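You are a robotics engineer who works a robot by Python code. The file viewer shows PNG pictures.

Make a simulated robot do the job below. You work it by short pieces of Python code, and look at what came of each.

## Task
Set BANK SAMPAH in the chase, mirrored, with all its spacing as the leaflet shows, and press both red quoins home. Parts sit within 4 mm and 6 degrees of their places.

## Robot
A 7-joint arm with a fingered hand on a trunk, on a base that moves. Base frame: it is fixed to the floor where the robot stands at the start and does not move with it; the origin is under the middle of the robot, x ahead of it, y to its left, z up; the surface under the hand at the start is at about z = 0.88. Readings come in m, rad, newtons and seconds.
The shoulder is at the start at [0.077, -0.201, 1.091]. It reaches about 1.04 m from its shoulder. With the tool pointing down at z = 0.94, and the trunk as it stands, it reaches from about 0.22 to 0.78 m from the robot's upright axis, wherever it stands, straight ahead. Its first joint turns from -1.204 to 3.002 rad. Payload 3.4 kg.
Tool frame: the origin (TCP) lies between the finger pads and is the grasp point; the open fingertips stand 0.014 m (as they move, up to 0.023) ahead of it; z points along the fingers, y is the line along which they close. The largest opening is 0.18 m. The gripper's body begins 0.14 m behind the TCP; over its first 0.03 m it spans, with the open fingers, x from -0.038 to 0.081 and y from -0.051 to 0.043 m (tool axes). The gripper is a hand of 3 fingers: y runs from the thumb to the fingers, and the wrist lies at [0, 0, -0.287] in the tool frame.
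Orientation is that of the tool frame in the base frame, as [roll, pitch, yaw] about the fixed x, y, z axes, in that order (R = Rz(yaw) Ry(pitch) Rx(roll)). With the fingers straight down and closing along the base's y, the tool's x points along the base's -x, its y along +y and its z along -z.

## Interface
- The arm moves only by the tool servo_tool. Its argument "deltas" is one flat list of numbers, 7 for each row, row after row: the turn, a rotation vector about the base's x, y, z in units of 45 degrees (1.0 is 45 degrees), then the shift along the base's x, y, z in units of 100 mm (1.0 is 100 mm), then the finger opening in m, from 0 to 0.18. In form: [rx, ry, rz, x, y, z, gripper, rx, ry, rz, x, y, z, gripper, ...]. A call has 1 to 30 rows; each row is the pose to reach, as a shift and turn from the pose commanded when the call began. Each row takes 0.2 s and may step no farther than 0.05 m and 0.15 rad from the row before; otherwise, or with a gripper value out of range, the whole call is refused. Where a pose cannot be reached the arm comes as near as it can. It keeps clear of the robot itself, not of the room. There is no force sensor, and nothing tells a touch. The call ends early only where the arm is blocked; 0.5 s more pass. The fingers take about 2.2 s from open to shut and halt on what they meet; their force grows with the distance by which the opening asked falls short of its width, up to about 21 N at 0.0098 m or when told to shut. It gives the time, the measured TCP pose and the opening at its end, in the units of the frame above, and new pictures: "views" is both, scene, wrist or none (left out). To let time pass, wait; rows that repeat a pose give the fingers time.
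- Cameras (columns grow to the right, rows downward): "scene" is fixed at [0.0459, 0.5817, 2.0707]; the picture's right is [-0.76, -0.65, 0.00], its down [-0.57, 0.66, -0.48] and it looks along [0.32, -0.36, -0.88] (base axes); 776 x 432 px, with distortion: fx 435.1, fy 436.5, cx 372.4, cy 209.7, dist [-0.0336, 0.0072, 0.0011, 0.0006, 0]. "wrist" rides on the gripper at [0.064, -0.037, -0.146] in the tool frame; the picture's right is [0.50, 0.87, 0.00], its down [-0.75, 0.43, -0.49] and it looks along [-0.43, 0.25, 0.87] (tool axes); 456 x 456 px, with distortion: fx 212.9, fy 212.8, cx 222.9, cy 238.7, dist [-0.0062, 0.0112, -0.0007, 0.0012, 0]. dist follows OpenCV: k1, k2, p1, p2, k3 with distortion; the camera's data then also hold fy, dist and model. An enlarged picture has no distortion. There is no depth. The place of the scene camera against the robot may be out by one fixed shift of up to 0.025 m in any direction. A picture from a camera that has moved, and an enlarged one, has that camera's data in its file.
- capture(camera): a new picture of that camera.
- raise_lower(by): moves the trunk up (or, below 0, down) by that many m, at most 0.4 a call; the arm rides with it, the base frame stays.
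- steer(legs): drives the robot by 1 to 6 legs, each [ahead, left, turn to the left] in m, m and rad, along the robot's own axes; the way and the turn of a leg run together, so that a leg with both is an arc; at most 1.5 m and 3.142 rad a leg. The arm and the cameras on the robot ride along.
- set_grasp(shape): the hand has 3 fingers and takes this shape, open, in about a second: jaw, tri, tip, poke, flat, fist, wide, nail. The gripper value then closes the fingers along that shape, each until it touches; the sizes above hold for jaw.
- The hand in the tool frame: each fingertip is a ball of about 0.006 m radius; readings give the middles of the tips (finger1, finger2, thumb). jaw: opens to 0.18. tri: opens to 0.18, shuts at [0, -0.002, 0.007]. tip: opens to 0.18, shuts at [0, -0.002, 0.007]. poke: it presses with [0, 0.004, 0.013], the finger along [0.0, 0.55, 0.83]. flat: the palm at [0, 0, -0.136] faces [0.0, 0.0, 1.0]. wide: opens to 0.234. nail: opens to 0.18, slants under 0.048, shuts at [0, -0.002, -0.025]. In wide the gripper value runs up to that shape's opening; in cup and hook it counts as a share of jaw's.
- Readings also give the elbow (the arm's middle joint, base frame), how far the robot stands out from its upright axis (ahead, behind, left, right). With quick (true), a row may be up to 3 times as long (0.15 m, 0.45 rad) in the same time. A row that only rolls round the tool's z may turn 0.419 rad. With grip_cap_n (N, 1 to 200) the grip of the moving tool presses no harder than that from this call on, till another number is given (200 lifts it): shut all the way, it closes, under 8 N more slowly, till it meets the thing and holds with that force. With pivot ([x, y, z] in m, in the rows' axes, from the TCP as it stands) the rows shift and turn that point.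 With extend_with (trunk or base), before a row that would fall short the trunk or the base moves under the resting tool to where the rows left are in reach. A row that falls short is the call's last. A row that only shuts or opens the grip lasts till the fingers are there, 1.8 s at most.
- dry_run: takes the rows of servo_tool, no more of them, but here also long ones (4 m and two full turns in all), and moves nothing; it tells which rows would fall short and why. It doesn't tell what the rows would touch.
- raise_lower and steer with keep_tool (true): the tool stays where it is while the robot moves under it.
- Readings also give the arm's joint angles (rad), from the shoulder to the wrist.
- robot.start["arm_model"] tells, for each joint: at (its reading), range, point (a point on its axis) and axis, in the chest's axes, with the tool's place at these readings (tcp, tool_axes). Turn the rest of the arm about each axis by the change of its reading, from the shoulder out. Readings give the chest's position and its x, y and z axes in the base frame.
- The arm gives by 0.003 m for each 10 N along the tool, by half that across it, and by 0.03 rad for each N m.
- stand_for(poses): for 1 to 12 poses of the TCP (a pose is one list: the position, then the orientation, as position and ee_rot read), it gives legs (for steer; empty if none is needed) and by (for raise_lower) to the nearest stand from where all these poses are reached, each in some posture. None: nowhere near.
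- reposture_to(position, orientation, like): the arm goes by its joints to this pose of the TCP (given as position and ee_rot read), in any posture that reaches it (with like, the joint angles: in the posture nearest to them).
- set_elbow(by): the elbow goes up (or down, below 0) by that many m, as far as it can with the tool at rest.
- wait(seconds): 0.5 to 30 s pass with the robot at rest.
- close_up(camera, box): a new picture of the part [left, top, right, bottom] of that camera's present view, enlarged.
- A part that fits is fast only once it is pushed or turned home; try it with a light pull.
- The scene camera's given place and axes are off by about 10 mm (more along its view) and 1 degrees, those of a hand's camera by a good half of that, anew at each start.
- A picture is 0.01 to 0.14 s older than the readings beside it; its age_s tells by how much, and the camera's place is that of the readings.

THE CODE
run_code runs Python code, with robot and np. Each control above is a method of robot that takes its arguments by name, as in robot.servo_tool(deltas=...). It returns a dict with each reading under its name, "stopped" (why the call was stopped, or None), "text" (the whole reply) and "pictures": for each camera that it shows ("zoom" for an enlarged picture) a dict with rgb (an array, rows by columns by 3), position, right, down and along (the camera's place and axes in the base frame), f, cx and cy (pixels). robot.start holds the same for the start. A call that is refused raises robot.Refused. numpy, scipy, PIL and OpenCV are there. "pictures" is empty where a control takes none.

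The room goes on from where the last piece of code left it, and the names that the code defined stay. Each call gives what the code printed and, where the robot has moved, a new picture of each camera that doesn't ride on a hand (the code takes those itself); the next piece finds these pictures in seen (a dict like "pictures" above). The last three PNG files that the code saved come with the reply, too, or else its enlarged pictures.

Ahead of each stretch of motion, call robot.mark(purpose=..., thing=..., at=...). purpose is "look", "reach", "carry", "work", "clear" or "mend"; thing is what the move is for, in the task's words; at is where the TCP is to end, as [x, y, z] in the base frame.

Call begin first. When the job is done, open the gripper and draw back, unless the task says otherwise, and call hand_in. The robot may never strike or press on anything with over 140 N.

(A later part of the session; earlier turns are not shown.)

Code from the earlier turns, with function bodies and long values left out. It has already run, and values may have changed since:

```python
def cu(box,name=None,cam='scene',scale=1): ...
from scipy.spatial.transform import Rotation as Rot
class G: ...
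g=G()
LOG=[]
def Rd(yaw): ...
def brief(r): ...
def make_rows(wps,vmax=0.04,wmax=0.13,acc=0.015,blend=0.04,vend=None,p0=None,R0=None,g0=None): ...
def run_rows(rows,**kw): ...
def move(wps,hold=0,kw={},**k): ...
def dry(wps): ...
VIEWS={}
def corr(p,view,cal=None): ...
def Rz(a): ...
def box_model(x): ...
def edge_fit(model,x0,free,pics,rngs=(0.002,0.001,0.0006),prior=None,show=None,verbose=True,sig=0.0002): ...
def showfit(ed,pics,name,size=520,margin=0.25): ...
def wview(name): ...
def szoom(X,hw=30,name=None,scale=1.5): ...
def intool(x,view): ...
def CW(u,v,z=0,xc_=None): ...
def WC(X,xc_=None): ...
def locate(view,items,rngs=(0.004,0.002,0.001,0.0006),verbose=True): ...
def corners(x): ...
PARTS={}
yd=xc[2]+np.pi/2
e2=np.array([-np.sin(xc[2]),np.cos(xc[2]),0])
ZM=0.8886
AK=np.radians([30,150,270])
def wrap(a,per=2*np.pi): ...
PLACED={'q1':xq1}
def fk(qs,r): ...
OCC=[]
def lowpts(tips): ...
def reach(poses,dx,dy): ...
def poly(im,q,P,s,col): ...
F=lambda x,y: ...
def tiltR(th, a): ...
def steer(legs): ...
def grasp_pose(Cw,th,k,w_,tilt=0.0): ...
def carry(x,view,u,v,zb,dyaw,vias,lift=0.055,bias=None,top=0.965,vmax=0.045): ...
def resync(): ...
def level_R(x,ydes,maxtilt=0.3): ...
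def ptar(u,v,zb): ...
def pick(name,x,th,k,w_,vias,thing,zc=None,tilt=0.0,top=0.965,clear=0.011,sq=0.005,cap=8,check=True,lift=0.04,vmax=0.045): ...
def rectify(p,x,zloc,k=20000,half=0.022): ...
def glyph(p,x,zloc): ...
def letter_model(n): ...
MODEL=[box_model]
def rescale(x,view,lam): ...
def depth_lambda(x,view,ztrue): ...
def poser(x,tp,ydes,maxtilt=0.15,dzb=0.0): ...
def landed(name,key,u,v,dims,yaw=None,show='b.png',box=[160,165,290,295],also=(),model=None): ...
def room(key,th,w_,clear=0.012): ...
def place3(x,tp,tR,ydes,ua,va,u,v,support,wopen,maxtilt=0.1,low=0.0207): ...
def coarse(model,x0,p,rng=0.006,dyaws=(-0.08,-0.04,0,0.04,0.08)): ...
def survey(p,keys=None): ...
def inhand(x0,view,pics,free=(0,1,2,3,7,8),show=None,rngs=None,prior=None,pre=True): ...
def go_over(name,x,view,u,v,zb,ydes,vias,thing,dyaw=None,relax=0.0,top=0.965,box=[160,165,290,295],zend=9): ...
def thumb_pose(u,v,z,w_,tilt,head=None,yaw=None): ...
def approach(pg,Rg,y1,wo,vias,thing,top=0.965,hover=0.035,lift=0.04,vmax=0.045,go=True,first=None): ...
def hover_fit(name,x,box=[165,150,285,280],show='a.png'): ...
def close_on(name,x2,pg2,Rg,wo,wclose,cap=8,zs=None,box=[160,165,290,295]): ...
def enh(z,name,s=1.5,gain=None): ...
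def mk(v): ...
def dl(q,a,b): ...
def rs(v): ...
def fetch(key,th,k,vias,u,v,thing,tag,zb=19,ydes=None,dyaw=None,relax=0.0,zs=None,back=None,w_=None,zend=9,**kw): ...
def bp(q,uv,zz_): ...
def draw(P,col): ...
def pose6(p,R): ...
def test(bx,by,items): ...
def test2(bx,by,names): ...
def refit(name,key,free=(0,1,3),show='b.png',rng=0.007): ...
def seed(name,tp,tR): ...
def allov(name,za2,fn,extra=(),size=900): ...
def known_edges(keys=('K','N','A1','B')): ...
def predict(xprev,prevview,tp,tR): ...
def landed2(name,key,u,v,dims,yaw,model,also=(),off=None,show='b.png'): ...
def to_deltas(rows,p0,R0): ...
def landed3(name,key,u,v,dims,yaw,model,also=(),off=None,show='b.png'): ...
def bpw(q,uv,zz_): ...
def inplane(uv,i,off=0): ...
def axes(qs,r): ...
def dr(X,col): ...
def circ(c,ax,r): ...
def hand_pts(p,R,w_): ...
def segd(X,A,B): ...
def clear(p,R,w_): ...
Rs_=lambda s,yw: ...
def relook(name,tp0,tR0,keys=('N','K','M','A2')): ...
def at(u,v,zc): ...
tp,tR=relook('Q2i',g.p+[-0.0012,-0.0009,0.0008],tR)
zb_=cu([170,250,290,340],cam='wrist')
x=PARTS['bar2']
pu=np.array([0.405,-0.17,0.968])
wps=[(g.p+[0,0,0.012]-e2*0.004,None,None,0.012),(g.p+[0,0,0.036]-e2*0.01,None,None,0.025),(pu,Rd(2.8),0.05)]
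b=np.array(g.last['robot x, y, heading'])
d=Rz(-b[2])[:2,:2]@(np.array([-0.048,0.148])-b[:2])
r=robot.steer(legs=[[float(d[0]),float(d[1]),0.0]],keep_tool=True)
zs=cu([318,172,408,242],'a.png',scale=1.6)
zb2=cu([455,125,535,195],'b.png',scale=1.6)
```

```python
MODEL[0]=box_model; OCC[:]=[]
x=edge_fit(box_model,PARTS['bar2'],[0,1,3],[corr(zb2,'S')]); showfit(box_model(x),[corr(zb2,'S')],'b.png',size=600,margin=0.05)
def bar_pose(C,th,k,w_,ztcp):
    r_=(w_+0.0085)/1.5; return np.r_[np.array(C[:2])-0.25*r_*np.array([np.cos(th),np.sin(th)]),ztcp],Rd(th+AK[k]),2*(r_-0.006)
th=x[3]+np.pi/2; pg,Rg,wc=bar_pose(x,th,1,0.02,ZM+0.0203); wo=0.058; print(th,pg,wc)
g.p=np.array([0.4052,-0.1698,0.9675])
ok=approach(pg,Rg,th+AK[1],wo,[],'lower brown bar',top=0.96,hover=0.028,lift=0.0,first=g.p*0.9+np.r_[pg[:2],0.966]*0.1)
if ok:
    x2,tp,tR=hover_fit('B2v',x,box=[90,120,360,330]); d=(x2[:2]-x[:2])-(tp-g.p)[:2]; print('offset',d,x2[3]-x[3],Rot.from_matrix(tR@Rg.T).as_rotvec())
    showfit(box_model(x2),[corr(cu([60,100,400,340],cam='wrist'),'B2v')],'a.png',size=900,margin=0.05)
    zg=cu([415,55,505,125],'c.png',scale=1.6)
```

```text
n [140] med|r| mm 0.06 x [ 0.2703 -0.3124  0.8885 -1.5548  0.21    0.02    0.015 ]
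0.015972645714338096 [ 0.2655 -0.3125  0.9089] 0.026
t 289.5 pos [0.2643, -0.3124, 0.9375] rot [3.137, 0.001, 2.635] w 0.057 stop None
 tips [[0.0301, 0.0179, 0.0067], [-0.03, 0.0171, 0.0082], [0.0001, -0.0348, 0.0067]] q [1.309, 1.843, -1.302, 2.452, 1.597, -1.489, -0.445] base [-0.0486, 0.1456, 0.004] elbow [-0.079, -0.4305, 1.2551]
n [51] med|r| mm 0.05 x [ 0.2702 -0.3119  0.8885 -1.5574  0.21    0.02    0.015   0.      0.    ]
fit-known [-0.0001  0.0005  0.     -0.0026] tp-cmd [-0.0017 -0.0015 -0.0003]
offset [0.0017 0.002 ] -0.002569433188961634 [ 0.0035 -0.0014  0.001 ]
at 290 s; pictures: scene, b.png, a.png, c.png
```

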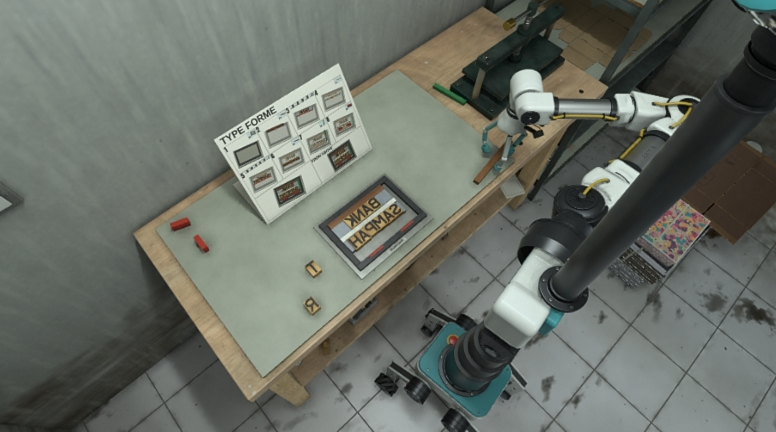

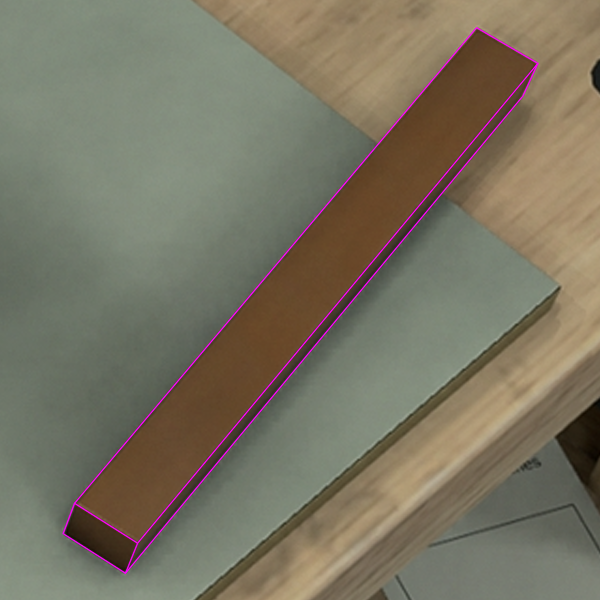

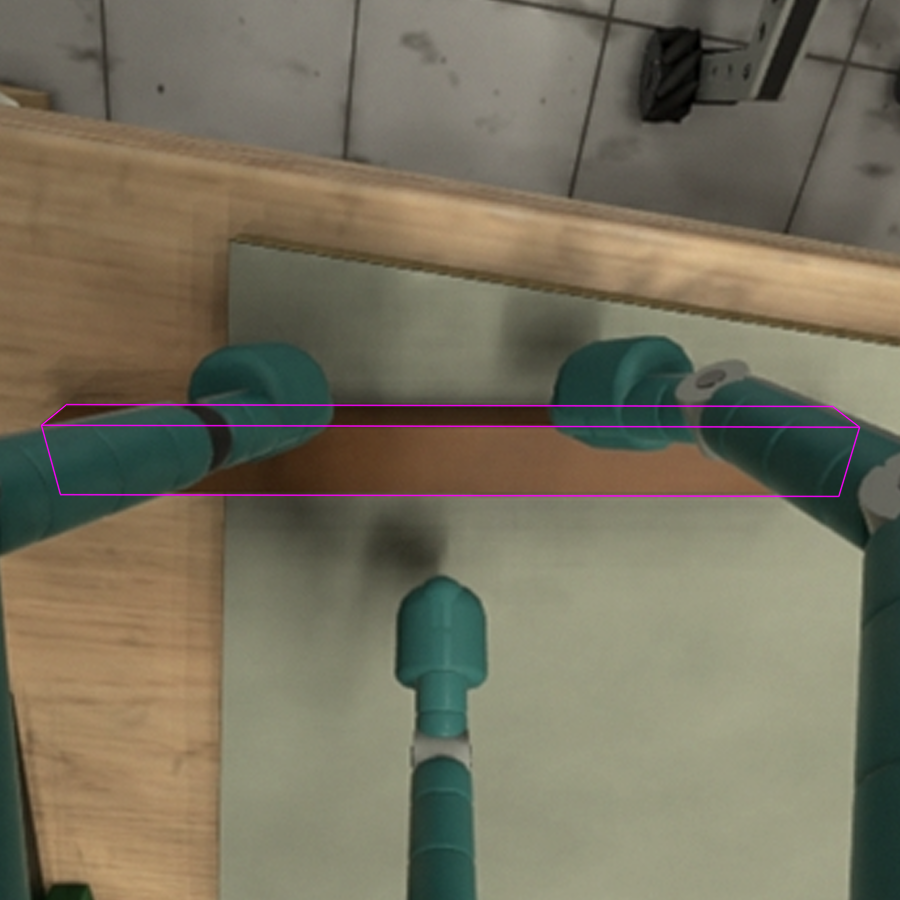

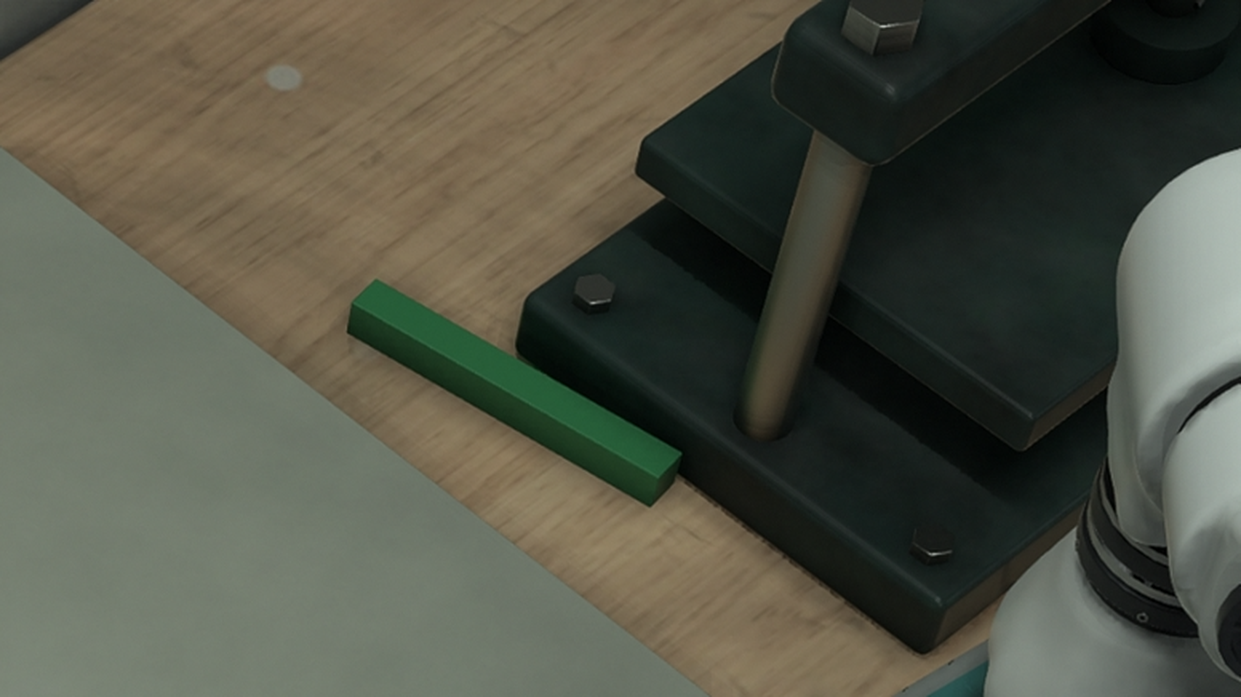

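```python
pg2=pg+np.array([0.0015,0.0008,0.0]); g.wc=wc
rows=make_rows([(pg2+[0,0,0.012],Rg,wo),(pg2,Rg,wo,0.012)]); rows+=[rows[-1],(pg2,Rg,0.0),(pg2,Rg,0.0)]
r=run_rows(rows,grip_cap_n=10); brief(r)
V=wview('B2g'); z=cu([90,120,360,330],cam='wrist'); zb2=cu([455,125,535,195],'b.png',scale=1.4)
xs=edge_fit(box_model,x,[0,1,3],[corr(zb2,'S')],rngs=(0.003,0.002,0.001,0.0006))
seed('B2g',tp+(g.p-VIEWS['B2v']['cmd'][0]),tR); tp,tR=locate('B2g',[(z,box_model(xs))],rngs=(0.002,0.001,0.0006))
xx=np.r_[xs,0,0]; print('seat',intool(xx,'B2g')[0]); showfit(box_model(xx),[corr(z,'B2g'),corr(zb2,'S')],'c.png',size=700,margin=0.05)
```

```text
t 292.4 pos [0.2655, -0.3113, 0.9075] rot [3.137, 0.001, 2.635] w 0.0227 stop None
 tips [[0.0133, 0.0061, 0.0083], [-0.0193, 0.0095, 0.0073], [0.0004, -0.0211, 0.0084]] q [1.258, 1.833, -1.358, 2.45, 1.52, -1.414, -0.433] base [-0.0485, 0.1455, 0.004] elbow [-0.0785, -0.4346, 1.2536]
n [98] med|r| mm 0.09 x [ 0.2728 -0.3129  0.8885 -1.556   0.21    0.02    0.015 ]
B2g n 57 med 0.08 [ 0.0004 -0.0012 -0.0001 -0.      0.     -0.    ] tcp [ 0.2653 -0.3128  0.908 ] -cmd [-0.0017 -0.0011 -0.0009] [ 0.0028 -0.0027  0.0012]
seat [-0.0066  0.0036  0.0121]
at 293 s; pictures: scene, b.png, c.png
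```

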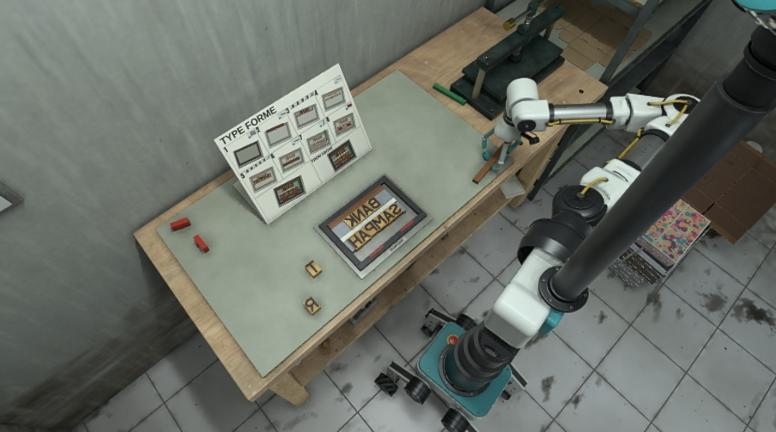

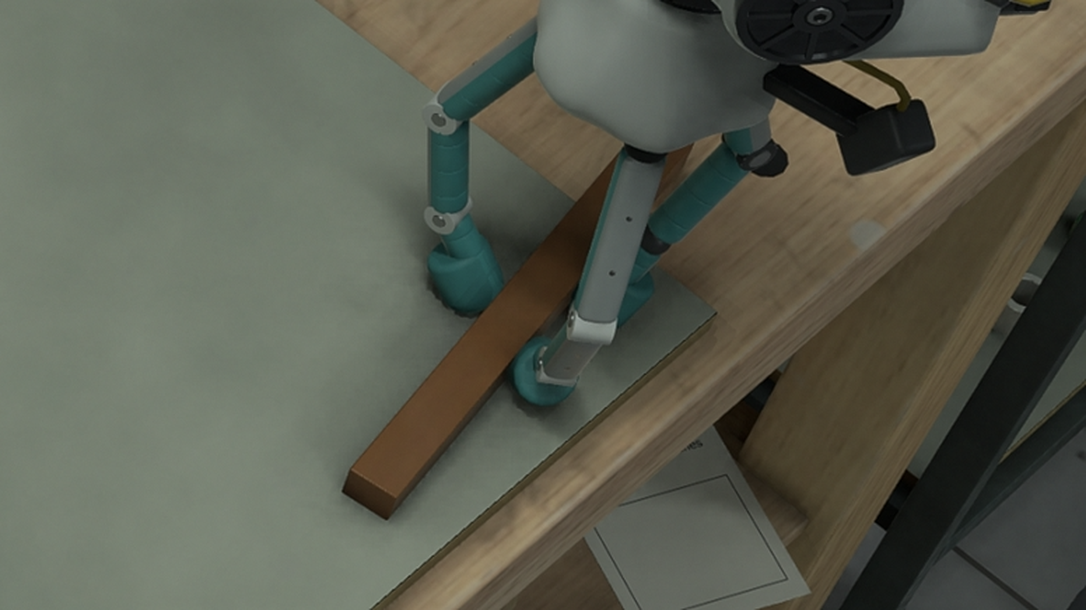

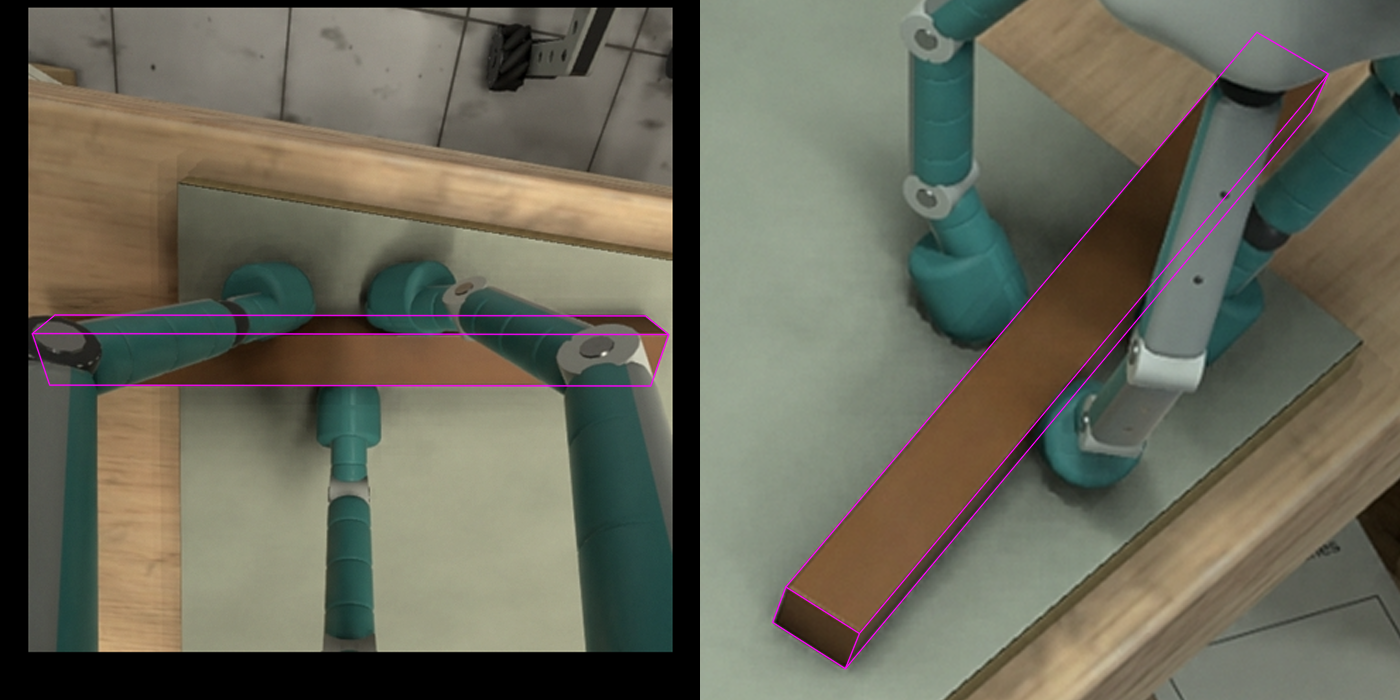

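```python
g.xx=xx; g.lam=1.0; g.off=np.array([-0.0012,-0.001,0.0]); g.known=('N','A1','B','M','A2')
wps,pt=carry(xx,'B2g',106,136.5,30,wrap(yd+np.pi-xx[3]),[(0.335,-0.12)],top=0.962,lift=0.05); t=dry(wps); print(t.split('\n')[0])
if 'every row' in t:
    robot.mark(purpose='carry',thing='lower brown bar',at=list(map(float,pt-[0,0,0.01])))
    r=move(wps,hold=1,vmax=0.04,wmax=0.12); brief(r); g.yaw+=wrap(yd+np.pi-xx[3])
    tp,tR=relook('B2h',g.p+g.off,g.R,keys=('N','K','A1','B','M','A2')); x0=predict(xx,'B2g',tp,tR); print(WC(x0[:3]))
    z=cu([60,120,400,330],cam='wrist'); zs=cu([325,185,415,262],'b.png',scale=1.6)
    xh=edge_fit(box_model,x0,(0,1,2,3,7,8),[corr(z,'B2h'),corr(zs,'S')],rngs=(0.004,0.003,0.0015,0.001,0.0006),prior=[.01,.01,.002,.1,.1,.1])
    print(WC(xh[:3]),wrap(xh[3]-yd,np.pi/2),intool(xh,'B2h')[0]); print(np.round([WC(X) for X in corners(xh)[:4]],1)); showfit(box_model(xh),[corr(z,'B2h'),corr(zs,'S')],'c.png',size=800,margin=0.05)
```

```text
every row is in reach
!! stopped None 0.024360640691044988 time_s: 298.8
position: [0.3599, 0.1143, 0.9669]
ee_rot: [3.137, -0.004, 2.486]
grip_width: 0.0
shape: tip
fingertips: [[0.0032, 0.0029, 0.0082], [-0.0047, 0.0023, 0.0078], [-0.0005, -0.005, 0.0072]]
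joint angles: [-1.145, 2.567, 1.286, 2.347, 1.749, -1.3, 0.789]
elbow: [0.305, -0.236, 1.3429]
out of reach, approached as far as the arm can: row 15 (row 15: joint 1, 2 at its end (1 is at the shoulder); short by 0.011 m and 0.0 rad)
joints allow a turn about the tool's z of: [2.094, -3.665]
trunk travel left (down, up): [-0.335, 0.208]
robot x, y, heading: [-0.0484, 0.1455, 0.004]
stands out: [0.469, 0.283, 0.268, 0.462]
chest position: [-0.0318, 0.1431, 1.2271]
chest axes: [[0.9988, 0.0001, -0.0496], [0.0001, 1.0, 0.0032], [0.0496, -0.0032, 0.9988]]
t 298.8 pos [0.3599, 0.1143, 0.9669] rot [3.137, -0.004, 2.486] w 0.0 stop None
 tips [[0.0032, 0.0029, 0.0082], [-0.0047, 0.0023, 0.0078], [-0.0005, -0.005, 0.0072]] q [-1.145, 2.567, 1.286, 2.347, 1.749, -1.3, 0.789] base [-0.0484, 0.1455, 0.004] elbow [0.305, -0.236, 1.3429]
B2h n 589 med 0.81 [ 0.0076 -0.0169  0.0167 -0.014   0.0114  0.0033] tcp [0.3562 0.1241 0.9446] -cmd [-0.0025 -0.0025 -0.0013] [ 0.0156 -0.0143  0.0045]
[108.5823 138.5781  28.7417]
n [45, 55] med|r| mm 0.33 x [ 0.3653  0.1211  0.9226 -1.7029  0.21    0.02    0.015  -0.0711  0.0212]
[110.3619 136.7553  26.2778] 0.0025743577700954035 [-0.0091  0.0029  0.0145]
[[  5.3 147.5  29.2]
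 [  5.2 127.6  27.8]
 [215.2 147.   24.8]
 [215.1 127.   23.4]]
at 299 s; pictures: scene, b.png, c.png
```

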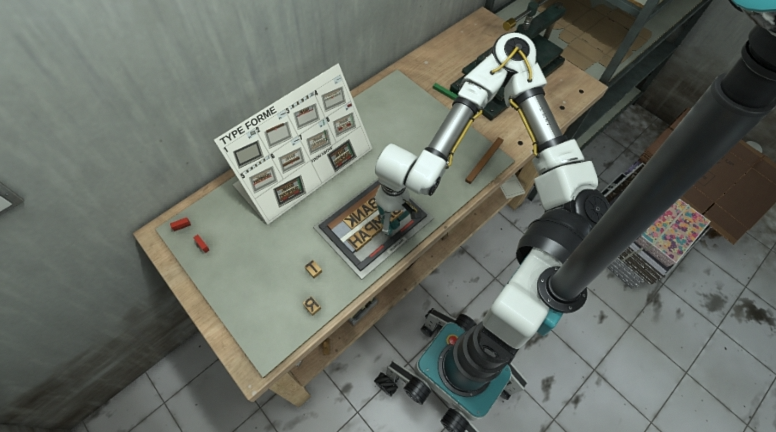

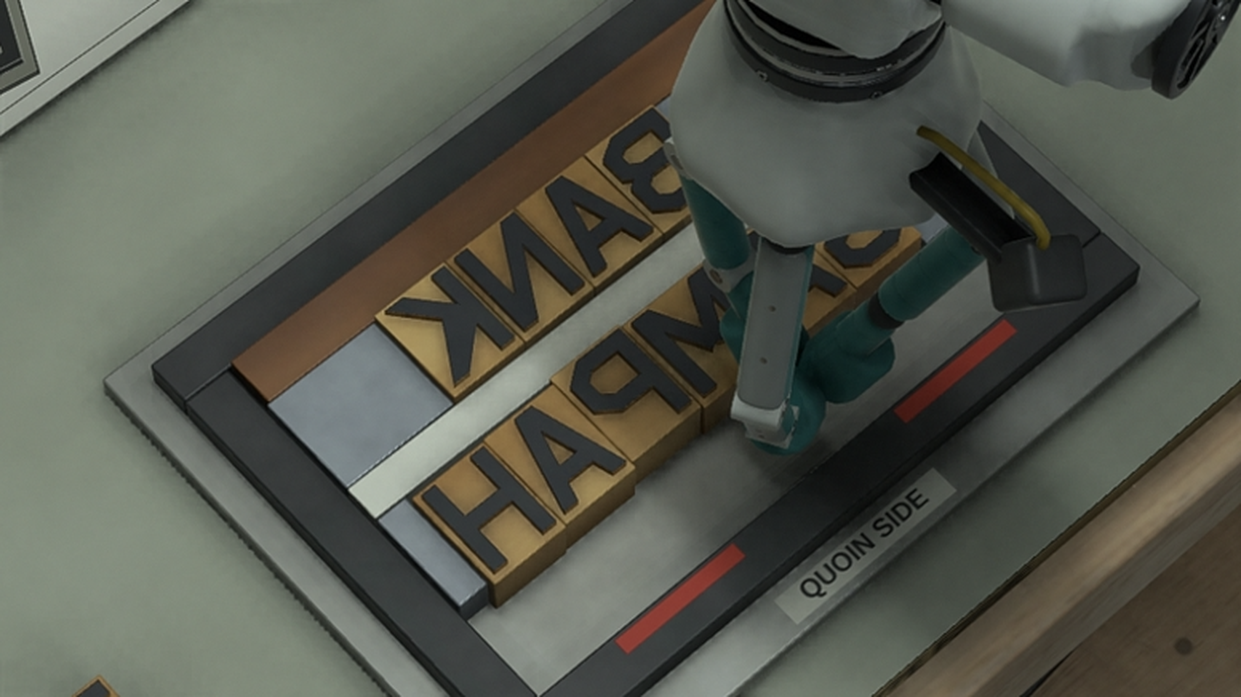

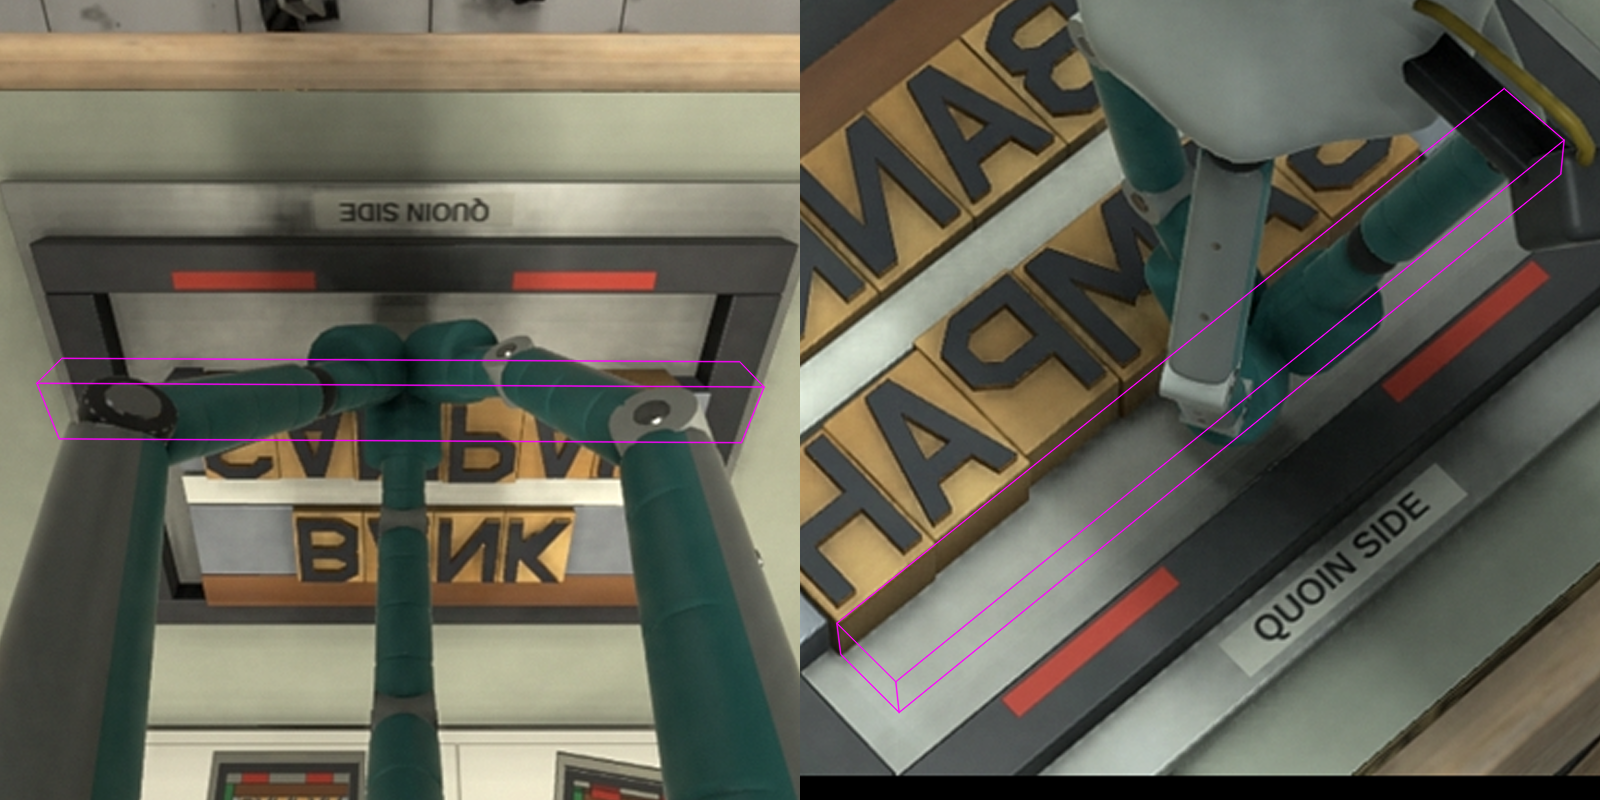

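```python
zb2=cu([450,125,530,195],'b.png',scale=1.5); q_=corr(zb2,'S')
x0=coarse(box_model,np.r_[0.288,-0.305,0.8885,-1.50,0.21,0.02,0.015],q_,rng=0.02,dyaws=np.arange(-0.12,0.121,0.01))
x=edge_fit(box_model,x0,[0,1,3],[q_]); showfit(box_model(x),[q_],'c.png',size=600,margin=0.05)
xf=edge_fit(box_model,np.r_[x,0,0],[0,1,3,5,6,7,8],[q_])
qa=np.array(g.last['joint angles'])
for qb in ([1.31,1.78,-1.25,2.42,1.6,-1.55,-0.4],):
    for s in np.linspace(0,1,11):
        P,R_=fk(qa+(np.array(qb)-qa)*s,g.last); print(round(s,1),np.round(P[-1],3),'elbow',np.round(P[3],3),'tilt %.2f'%np.arccos(-R_[2,2]))
```

```text
n [140] med|r| mm 0.10 x [ 0.2945 -0.2986  0.8885 -1.5187  0.21    0.02    0.015 ]
n [140] med|r| mm 0.08 x [ 0.2945 -0.2986  0.8885 -1.5185  0.21    0.0201  0.015   0.0024  0.0016]
code164:8: RuntimeWarning: invalid value encountered in arccos
  P,R_=fk(qa+(np.array(qb)-qa)*s,g.last); print(round(s,1),np.round(P[-1],3),'elbow',np.round(P[3],3),'tilt %.2f'%np.arccos(-R_[2,2]))
0.0 [0.356 0.114 0.968] elbow [ 0.303 -0.242  1.343] tilt nan
0.1 [0.402 0.005 0.991] elbow [ 0.256 -0.271  1.4  ] tilt 0.20
0.2 [ 0.422 -0.103  1.027] elbow [ 0.196 -0.299  1.441] tilt 0.35
0.3 [ 0.414 -0.2    1.062] elbow [ 0.131 -0.327  1.461] tilt 0.43
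0.4 [ 0.387 -0.28   1.084] elbow [ 0.067 -0.352  1.462] tilt 0.46
0.5 [ 0.35  -0.337  1.086] elbow [ 0.009 -0.375  1.444] tilt 0.43
0.6 [ 0.314 -0.369  1.07 ] elbow [-0.037 -0.396  1.412] tilt 0.36
0.7 [ 0.289 -0.378  1.041] elbow [-0.067 -0.412  1.37 ] tilt 0.27
0.8 [ 0.277 -0.368  1.008] elbow [-0.081 -0.425  1.325] tilt 0.18
0.9 [ 0.276 -0.344  0.977] elbow [-0.077 -0.435  1.283] tilt 0.09
1.0 [ 0.284 -0.312  0.954] elbow [-0.06  -0.441  1.249] tilt 0.03
at 299 s; pictures: b.png, c.png
```

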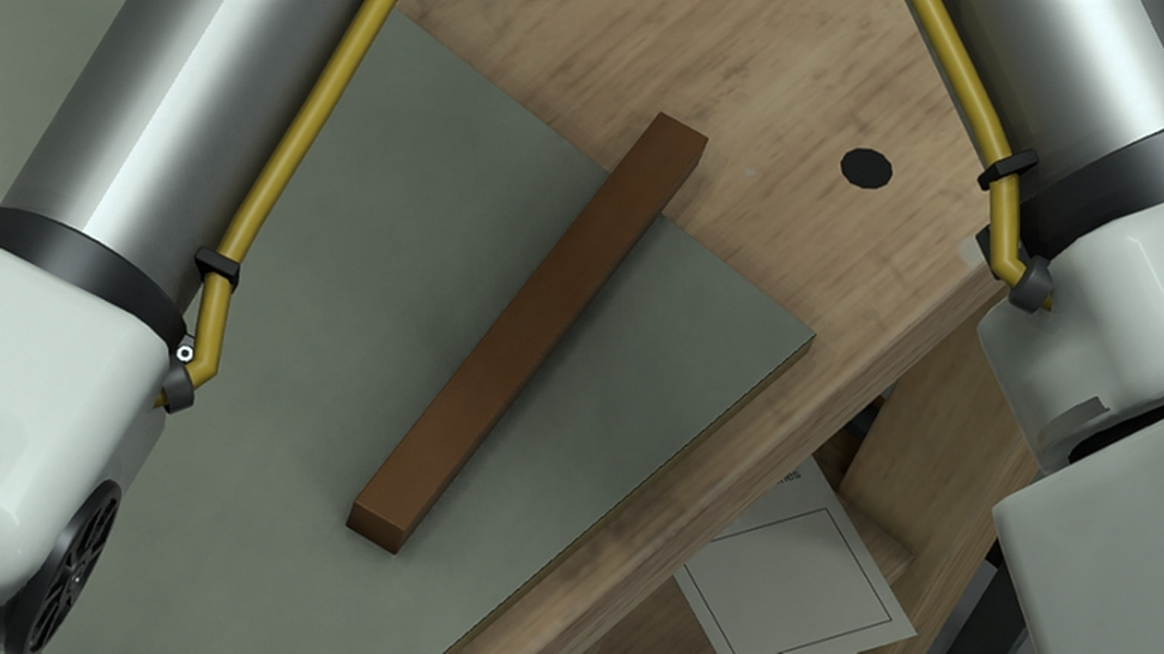

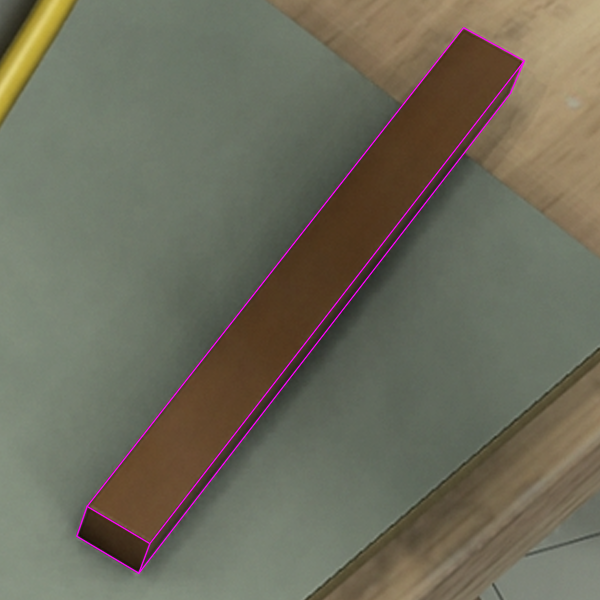

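```python
import linecache,re
for i,t in enumerate(LOG):
    m=re.search(r'time_s: ([\d.]+)\nposition: (\[.*?\])\nee_rot: (\[.*?\])\ngrip_width: ([\d.]+)\nshape: (\w+)\nfingertips: (\[\[.*?\]\])',t)
    if m and (float(m.group(4))<0.031 and (float(m.group(1))<35 or 120<float(m.group(1))<150)): print(i,*m.groups())
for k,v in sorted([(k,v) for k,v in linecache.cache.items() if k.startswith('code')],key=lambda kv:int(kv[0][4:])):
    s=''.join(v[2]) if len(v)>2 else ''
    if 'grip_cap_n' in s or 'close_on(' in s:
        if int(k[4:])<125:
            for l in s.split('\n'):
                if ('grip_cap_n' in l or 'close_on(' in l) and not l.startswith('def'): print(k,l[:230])
```

```text
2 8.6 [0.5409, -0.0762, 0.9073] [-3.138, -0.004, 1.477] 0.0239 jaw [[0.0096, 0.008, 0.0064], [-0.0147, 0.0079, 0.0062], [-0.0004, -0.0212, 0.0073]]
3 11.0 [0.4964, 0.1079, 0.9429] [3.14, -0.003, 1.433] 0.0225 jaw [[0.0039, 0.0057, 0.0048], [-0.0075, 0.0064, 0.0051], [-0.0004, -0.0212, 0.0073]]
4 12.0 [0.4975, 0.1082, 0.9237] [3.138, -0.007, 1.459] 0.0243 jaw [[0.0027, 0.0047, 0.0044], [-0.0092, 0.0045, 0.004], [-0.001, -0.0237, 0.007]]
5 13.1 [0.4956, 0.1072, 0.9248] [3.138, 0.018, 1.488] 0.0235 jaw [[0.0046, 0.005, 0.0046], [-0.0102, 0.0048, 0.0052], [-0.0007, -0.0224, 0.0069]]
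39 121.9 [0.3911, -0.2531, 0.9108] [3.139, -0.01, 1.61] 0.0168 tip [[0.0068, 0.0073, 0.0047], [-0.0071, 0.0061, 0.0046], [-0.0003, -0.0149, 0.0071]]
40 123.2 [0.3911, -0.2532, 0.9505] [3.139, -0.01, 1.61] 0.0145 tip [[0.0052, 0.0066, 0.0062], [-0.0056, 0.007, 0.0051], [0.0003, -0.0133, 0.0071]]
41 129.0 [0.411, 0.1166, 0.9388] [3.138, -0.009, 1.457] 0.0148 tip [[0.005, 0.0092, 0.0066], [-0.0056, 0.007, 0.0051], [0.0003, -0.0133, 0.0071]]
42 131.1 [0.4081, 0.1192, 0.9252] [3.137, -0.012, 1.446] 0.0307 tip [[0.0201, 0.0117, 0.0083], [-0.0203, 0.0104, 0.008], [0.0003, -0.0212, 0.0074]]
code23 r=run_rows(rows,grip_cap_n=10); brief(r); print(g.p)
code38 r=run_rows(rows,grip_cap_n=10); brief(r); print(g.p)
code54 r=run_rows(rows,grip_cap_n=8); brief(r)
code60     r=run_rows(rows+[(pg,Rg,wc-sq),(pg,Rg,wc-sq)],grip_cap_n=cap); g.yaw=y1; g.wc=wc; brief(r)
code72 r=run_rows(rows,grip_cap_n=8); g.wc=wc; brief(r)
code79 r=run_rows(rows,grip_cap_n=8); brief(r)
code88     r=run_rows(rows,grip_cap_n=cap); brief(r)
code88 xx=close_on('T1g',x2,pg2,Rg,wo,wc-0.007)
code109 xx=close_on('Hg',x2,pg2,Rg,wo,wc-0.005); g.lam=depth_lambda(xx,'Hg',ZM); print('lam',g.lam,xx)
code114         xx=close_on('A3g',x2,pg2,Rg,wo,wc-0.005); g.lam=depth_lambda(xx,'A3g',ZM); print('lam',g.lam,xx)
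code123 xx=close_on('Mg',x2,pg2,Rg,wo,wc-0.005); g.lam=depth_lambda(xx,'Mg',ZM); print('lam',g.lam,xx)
at 299 s; pictures: none, as the robot has not moved
```

```python
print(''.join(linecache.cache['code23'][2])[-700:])
th=x[3]-np.pi/2+2*np.pi; pg,Rg,wc=bar_pose(x,th,2,0.02,ZM+0.0205); yw=wrap(th+AK[2]); print(pg,yw)
ph=np.r_[pg[:2],0.962]
robot.mark(purpose='mend',thing='lower brown bar',at=list(map(float,pg)))
r=robot.reposture_to(position=list(map(float,ph)),orientation=[float(np.pi),0.0,float(yw)],like=[1.33,1.72,-1.27,2.41,1.6,-1.55,0.63]); g.last=r; LOG.append(r['text']); brief(r)
g.p=ph.copy(); g.R=Rd(yw); g.yaw=yw; print(resync()[0])
```

```text
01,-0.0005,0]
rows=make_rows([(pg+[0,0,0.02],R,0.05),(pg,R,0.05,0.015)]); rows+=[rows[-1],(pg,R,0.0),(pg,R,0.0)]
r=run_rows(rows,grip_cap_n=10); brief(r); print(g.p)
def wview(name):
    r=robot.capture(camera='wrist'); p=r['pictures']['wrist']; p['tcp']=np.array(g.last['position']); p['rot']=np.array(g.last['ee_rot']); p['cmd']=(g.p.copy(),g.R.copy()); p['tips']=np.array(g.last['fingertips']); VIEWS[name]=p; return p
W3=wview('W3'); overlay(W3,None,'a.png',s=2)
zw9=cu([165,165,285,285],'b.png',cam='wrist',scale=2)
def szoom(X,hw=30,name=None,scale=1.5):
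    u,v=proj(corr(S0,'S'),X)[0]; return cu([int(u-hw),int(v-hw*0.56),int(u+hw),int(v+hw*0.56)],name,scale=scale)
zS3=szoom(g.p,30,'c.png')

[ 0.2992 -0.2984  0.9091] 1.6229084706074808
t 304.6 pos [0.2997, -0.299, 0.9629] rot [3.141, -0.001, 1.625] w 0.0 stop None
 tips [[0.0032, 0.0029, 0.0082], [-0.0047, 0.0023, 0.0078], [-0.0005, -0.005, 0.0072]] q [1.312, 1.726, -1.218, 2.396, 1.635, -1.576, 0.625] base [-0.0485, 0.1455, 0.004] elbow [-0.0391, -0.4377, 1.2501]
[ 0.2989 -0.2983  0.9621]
at 305 s; pictures: scene
```

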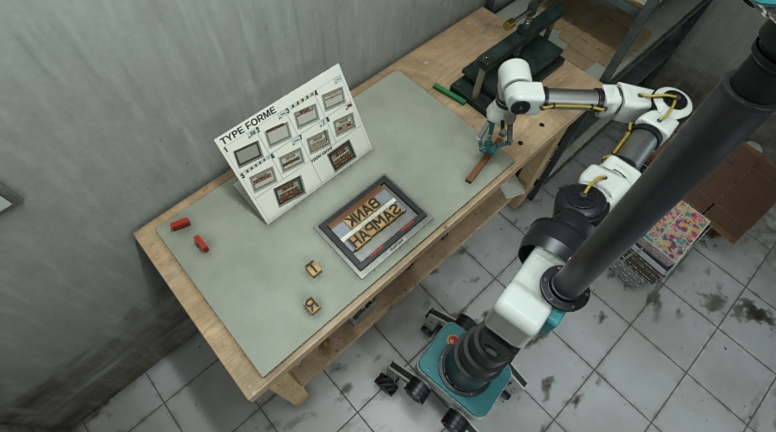

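```python
V=wview('B2w'); z=cu([90,120,360,330],cam='wrist'); seed('B2w',g.p,g.R); tp,tR=locate('B2w',[(z,box_model(x))],rngs=(0.003,0.002,0.001,0.0006)); showfit(box_model(x),[corr(z,'B2w')],'a.png',size=800,margin=0.05)
ptc=CW(106,136.5,30)+np.array([0.0047,0,0.0205])
def probe(wps,p0,R0,pre=(),**k):
    rows=list(pre)+make_rows(wps,p0=p0,R0=R0,g0=0.0,**k); return len(rows),robot.dry_run(deltas=to_deltas(rows,g.p,g.R))['text'].split('\n')[0]
pre=[(pg,Rg,0.0)]
for top,via in [(0.962,(0.35,-0.12)),(0.93,(0.36,-0.17)),(0.93,(0.40,-0.22))]:
    wps=[(np.r_[pg[:2],top],None,None,0.02),(np.r_[via,top+0.004],Rd(yw-0.06),None),(np.r_[0.365,-0.08,0.96],Rd(yw-0.12),None) ,(np.r_[ptc[:2],0.962],Rd(1.436),None),(ptc,None,None,0.012)]
    if via[1]>-0.13: wps.pop(2)
    print(top,via,probe(wps,pg,Rg,pre,vmax=0.04,wmax=0.12))
```

```text
B2w n 86 med 0.09 [ 0.0013 -0.0001  0.0012 -0.0002  0.0003  0.    ] tcp [ 0.2988 -0.2997  0.9615] -cmd [-0.0004 -0.0013 -0.0005] [ 0.0003 -0.0014  0.0036]
0.962 (0.35, -0.12) (17, 'every row is in reach')
0.93 (0.36, -0.17) (16, 'every row is in reach')
0.93 (0.4, -0.22) (17, 'every row is in reach')
at 305 s; pictures: scene, a.png
```

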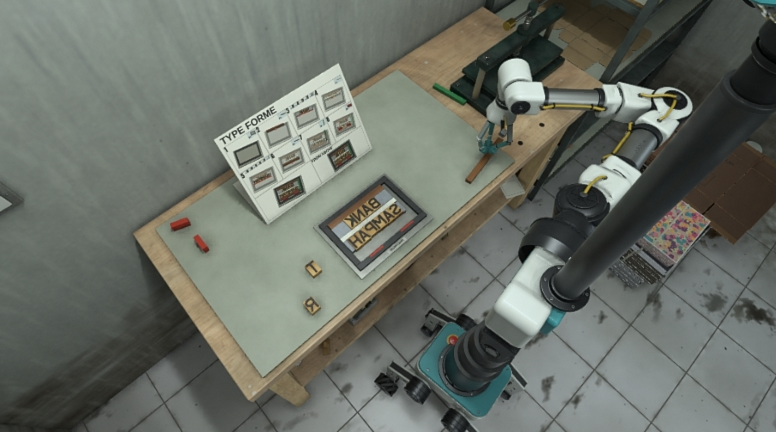

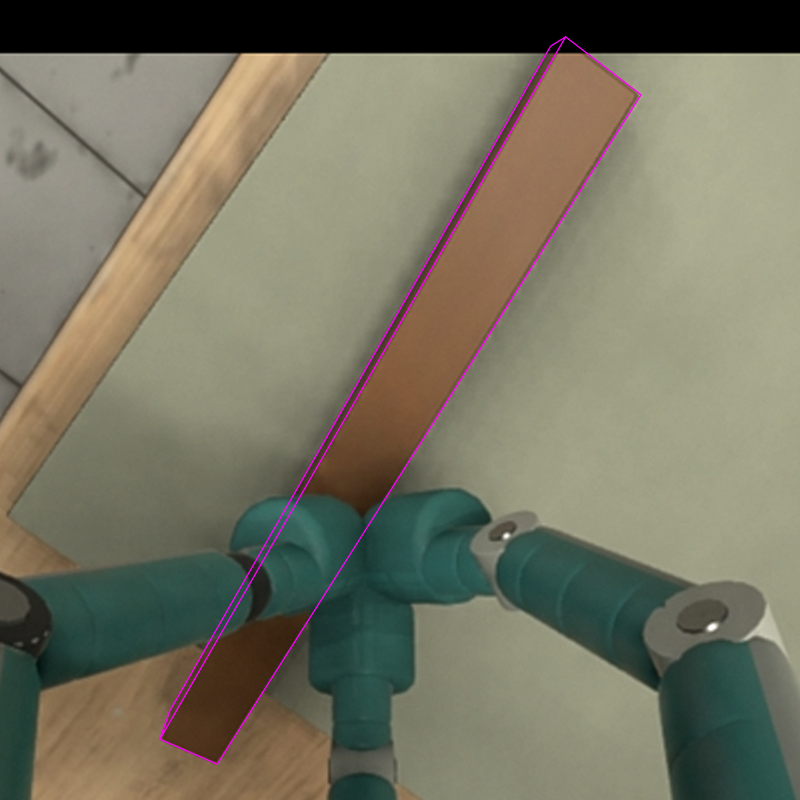

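```python
pg2=pg+np.array([0.0006,0.0013,0.0002]); wo=0.056
rows=make_rows([(pg2+[0,0,0.027],Rg,wo,0.009),(pg2,Rg,wo,0.011)]); rows+=[rows[-1],(pg2,Rg,0.0),(pg2,Rg,0.0)]; print([(round(r_[0][2],3),round(r_[2],3)) for r_ in rows])
robot.mark(purpose='reach',thing='lower brown bar',at=list(map(float,pg2)))
r=run_rows(rows,grip_cap_n=10); brief(r)
V=wview('B2g'); z=cu([90,80,360,340],cam='wrist'); zb2=cu([450,125,530,195],'b.png',scale=1.4)
xs=edge_fit(box_model,x,[0,1,3],[corr(zb2,'S')],rngs=(0.003,0.002,0.001,0.0006))
seed('B2g',tp+(g.p-VIEWS['B2w']['cmd'][0]),tR); tp,tR=locate('B2g',[(z,box_model(xs))],rngs=(0.002,0.001,0.0006))
xx=np.r_[xs,0,0]; print('seat',intool(xx,'B2g')[0]); showfit(box_model(xx),[corr(z,'B2g'),corr(zb2,'S')],'c.png',size=700,margin=0.05)
```

```text
[(np.float64(0.954), 0.016), (np.float64(0.946), 0.035), (np.float64(0.937), 0.054), (np.float64(0.926), 0.056), (np.float64(0.916), 0.056), (np.float64(0.909), 0.056), (np.float64(0.909), 0.056), (np.float64(0.909), 0.0), (np.float64(0.909), 0.0)]
t 308.4 pos [0.2991, -0.2973, 0.9105] rot [3.141, -0.001, 1.625] w 0.0245 stop None
 tips [[0.0051, 0.0084, 0.0046], [-0.0054, 0.008, 0.0041], [0.0002, -0.0198, 0.0071]] q [1.216, 1.719, -1.307, 2.396, 1.508, -1.442, 0.635] base [-0.0485, 0.1455, 0.004] elbow [-0.0368, -0.4367, 1.25]
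n [106] med|r| mm 0.16 x [ 0.2933 -0.2995  0.8885 -1.5241  0.21    0.02    0.015 ]
B2g n 100 med 0.15 [ 0.0002  0.0001  0.0004  0.0008 -0.0002 -0.0005] tcp [ 0.2996 -0.2988  0.9086] -cmd [-0.0002 -0.0017 -0.0007] [ 0.0002 -0.0005  0.0027]
seat [-0.0004 -0.0063  0.0126]
at 308 s; pictures: scene, b.png, c.png
```

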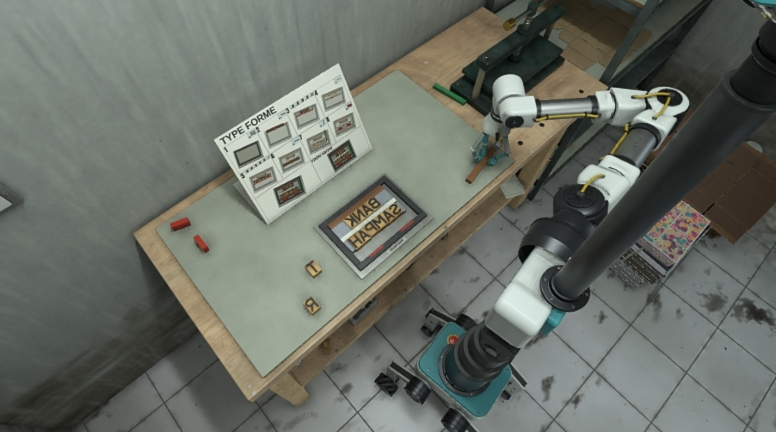

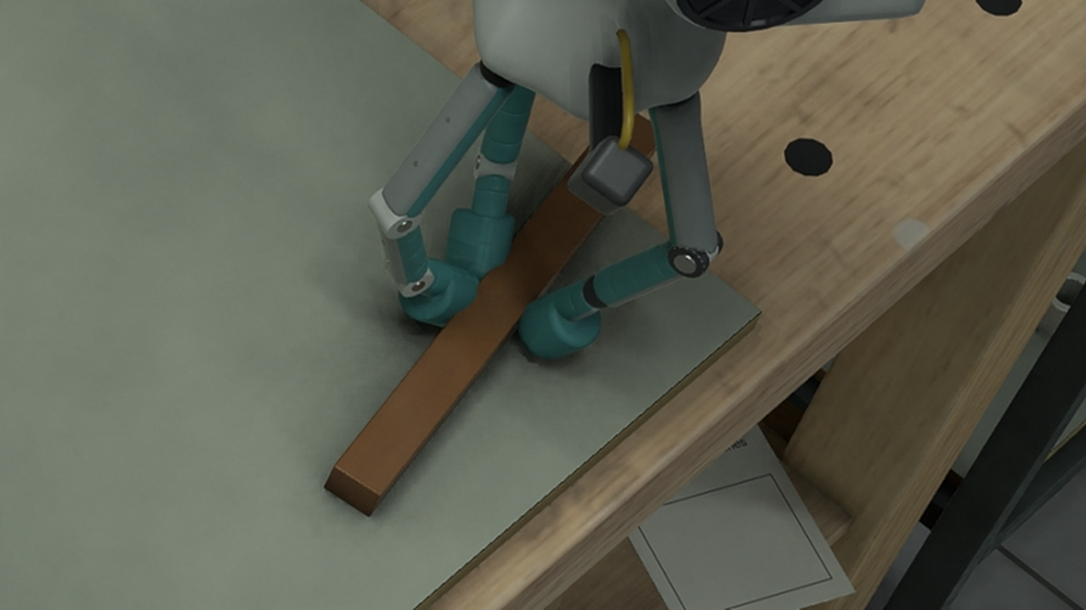

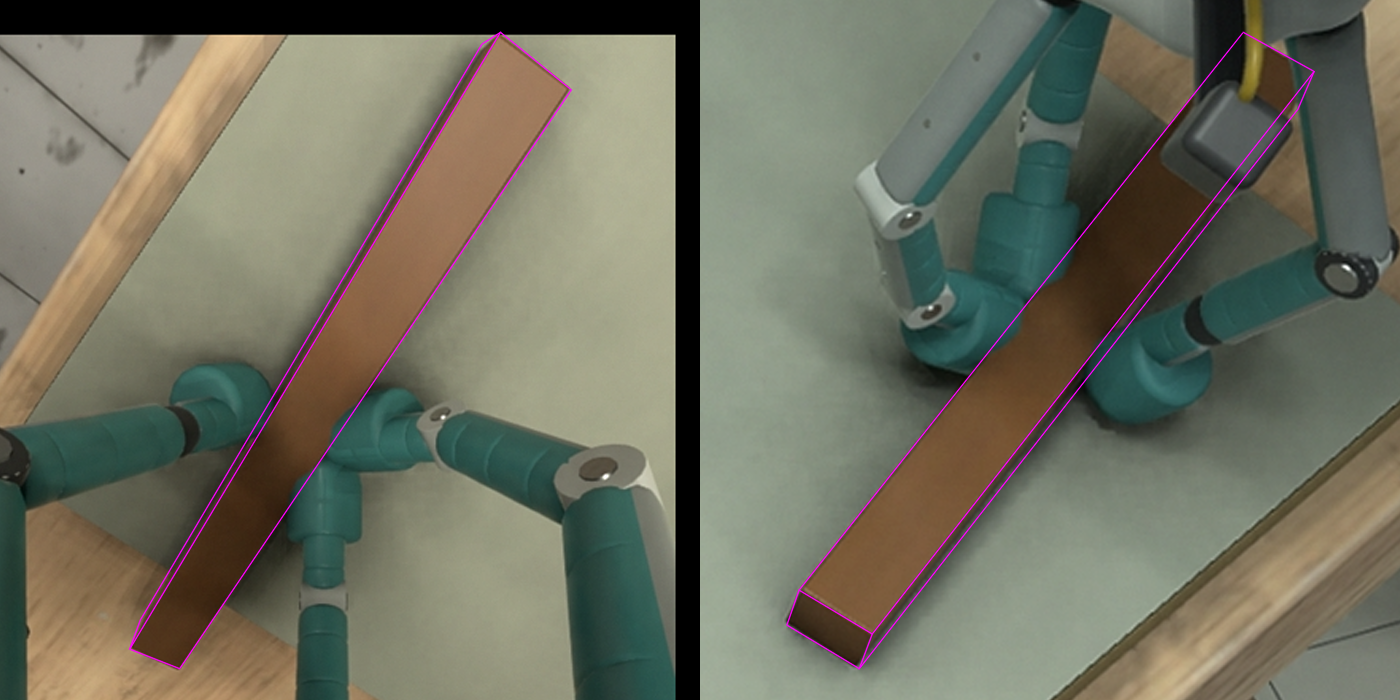

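```python
dy=wrap(yd+np.pi-xx[3]); pt=CW(106,136.5,30)+Rz(dy)@(tp-np.array(xx[:3]))+(g.p-tp)*0.7; R0_=g.R.copy(); p0=g.p.copy()
robot.mark(purpose='carry',thing='lower brown bar',at=list(map(float,pt-[0,0,0.01])))
r=run_rows([(p0+[0,0,z_],R0_,0.0) for z_ in (0.003,0.009,0.016,0.020)]); brief(r)
V=wview('B2l'); z=cu([90,80,360,340],cam='wrist'); seed('B2l',tp+(g.p-p0),tR); x0=predict(xx,'B2g',tp+(g.p-p0),tR); zb2=cu([450,120,530,190],'b.png',scale=1.4)
xl=edge_fit(box_model,x0,(0,1,2,3,7,8),[corr(z,'B2l'),corr(zb2,'S')],rngs=(0.003,0.0015,0.001,0.0006),prior=[.01,.01,.003,.1,.2,.1]); print('seat',intool(xl,'B2l')[0]); showfit(box_model(xl),[corr(z,'B2l'),corr(zb2,'S')],'c.png',size=700,margin=0.05)
wps=[(np.array([0.365,-0.20,0.942]),Rz(dy*0.3)@R0_,None),(np.array([0.37,-0.08,0.96]),Rz(dy*0.7)@R0_,None),(np.r_[pt[:2],0.962],Rz(dy)@R0_,None),(pt,None,None,0.012)]
rowsC=make_rows(wps,vmax=0.036,wmax=0.1,acc=0.01); print(len(rowsC),robot.dry_run(deltas=to_deltas(rowsC,g.p,g.R))['text'].split('\n')[0])
```

```text
t 309.7 pos [0.2996, -0.2962, 0.9306] rot [3.139, -0.001, 1.625] w 0.0224 stop None
 tips [[0.0051, 0.0084, 0.0046], [-0.005, 0.0076, 0.0034], [0.0002, -0.0198, 0.0071]] q [1.241, 1.724, -1.26, 2.402, 1.559, -1.491, 0.634] base [-0.0485, 0.1455, 0.004] elbow [-0.039, -0.4363, 1.2501]
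n [99, 101] med|r| mm 0.18 x [ 0.2936 -0.2993  0.908  -1.52    0.21    0.02    0.015   0.0766  0.0009]
seat [-0.0002 -0.006   0.0131]
17 every row is in reach
at 310 s; pictures: scene, b.png, c.png
```

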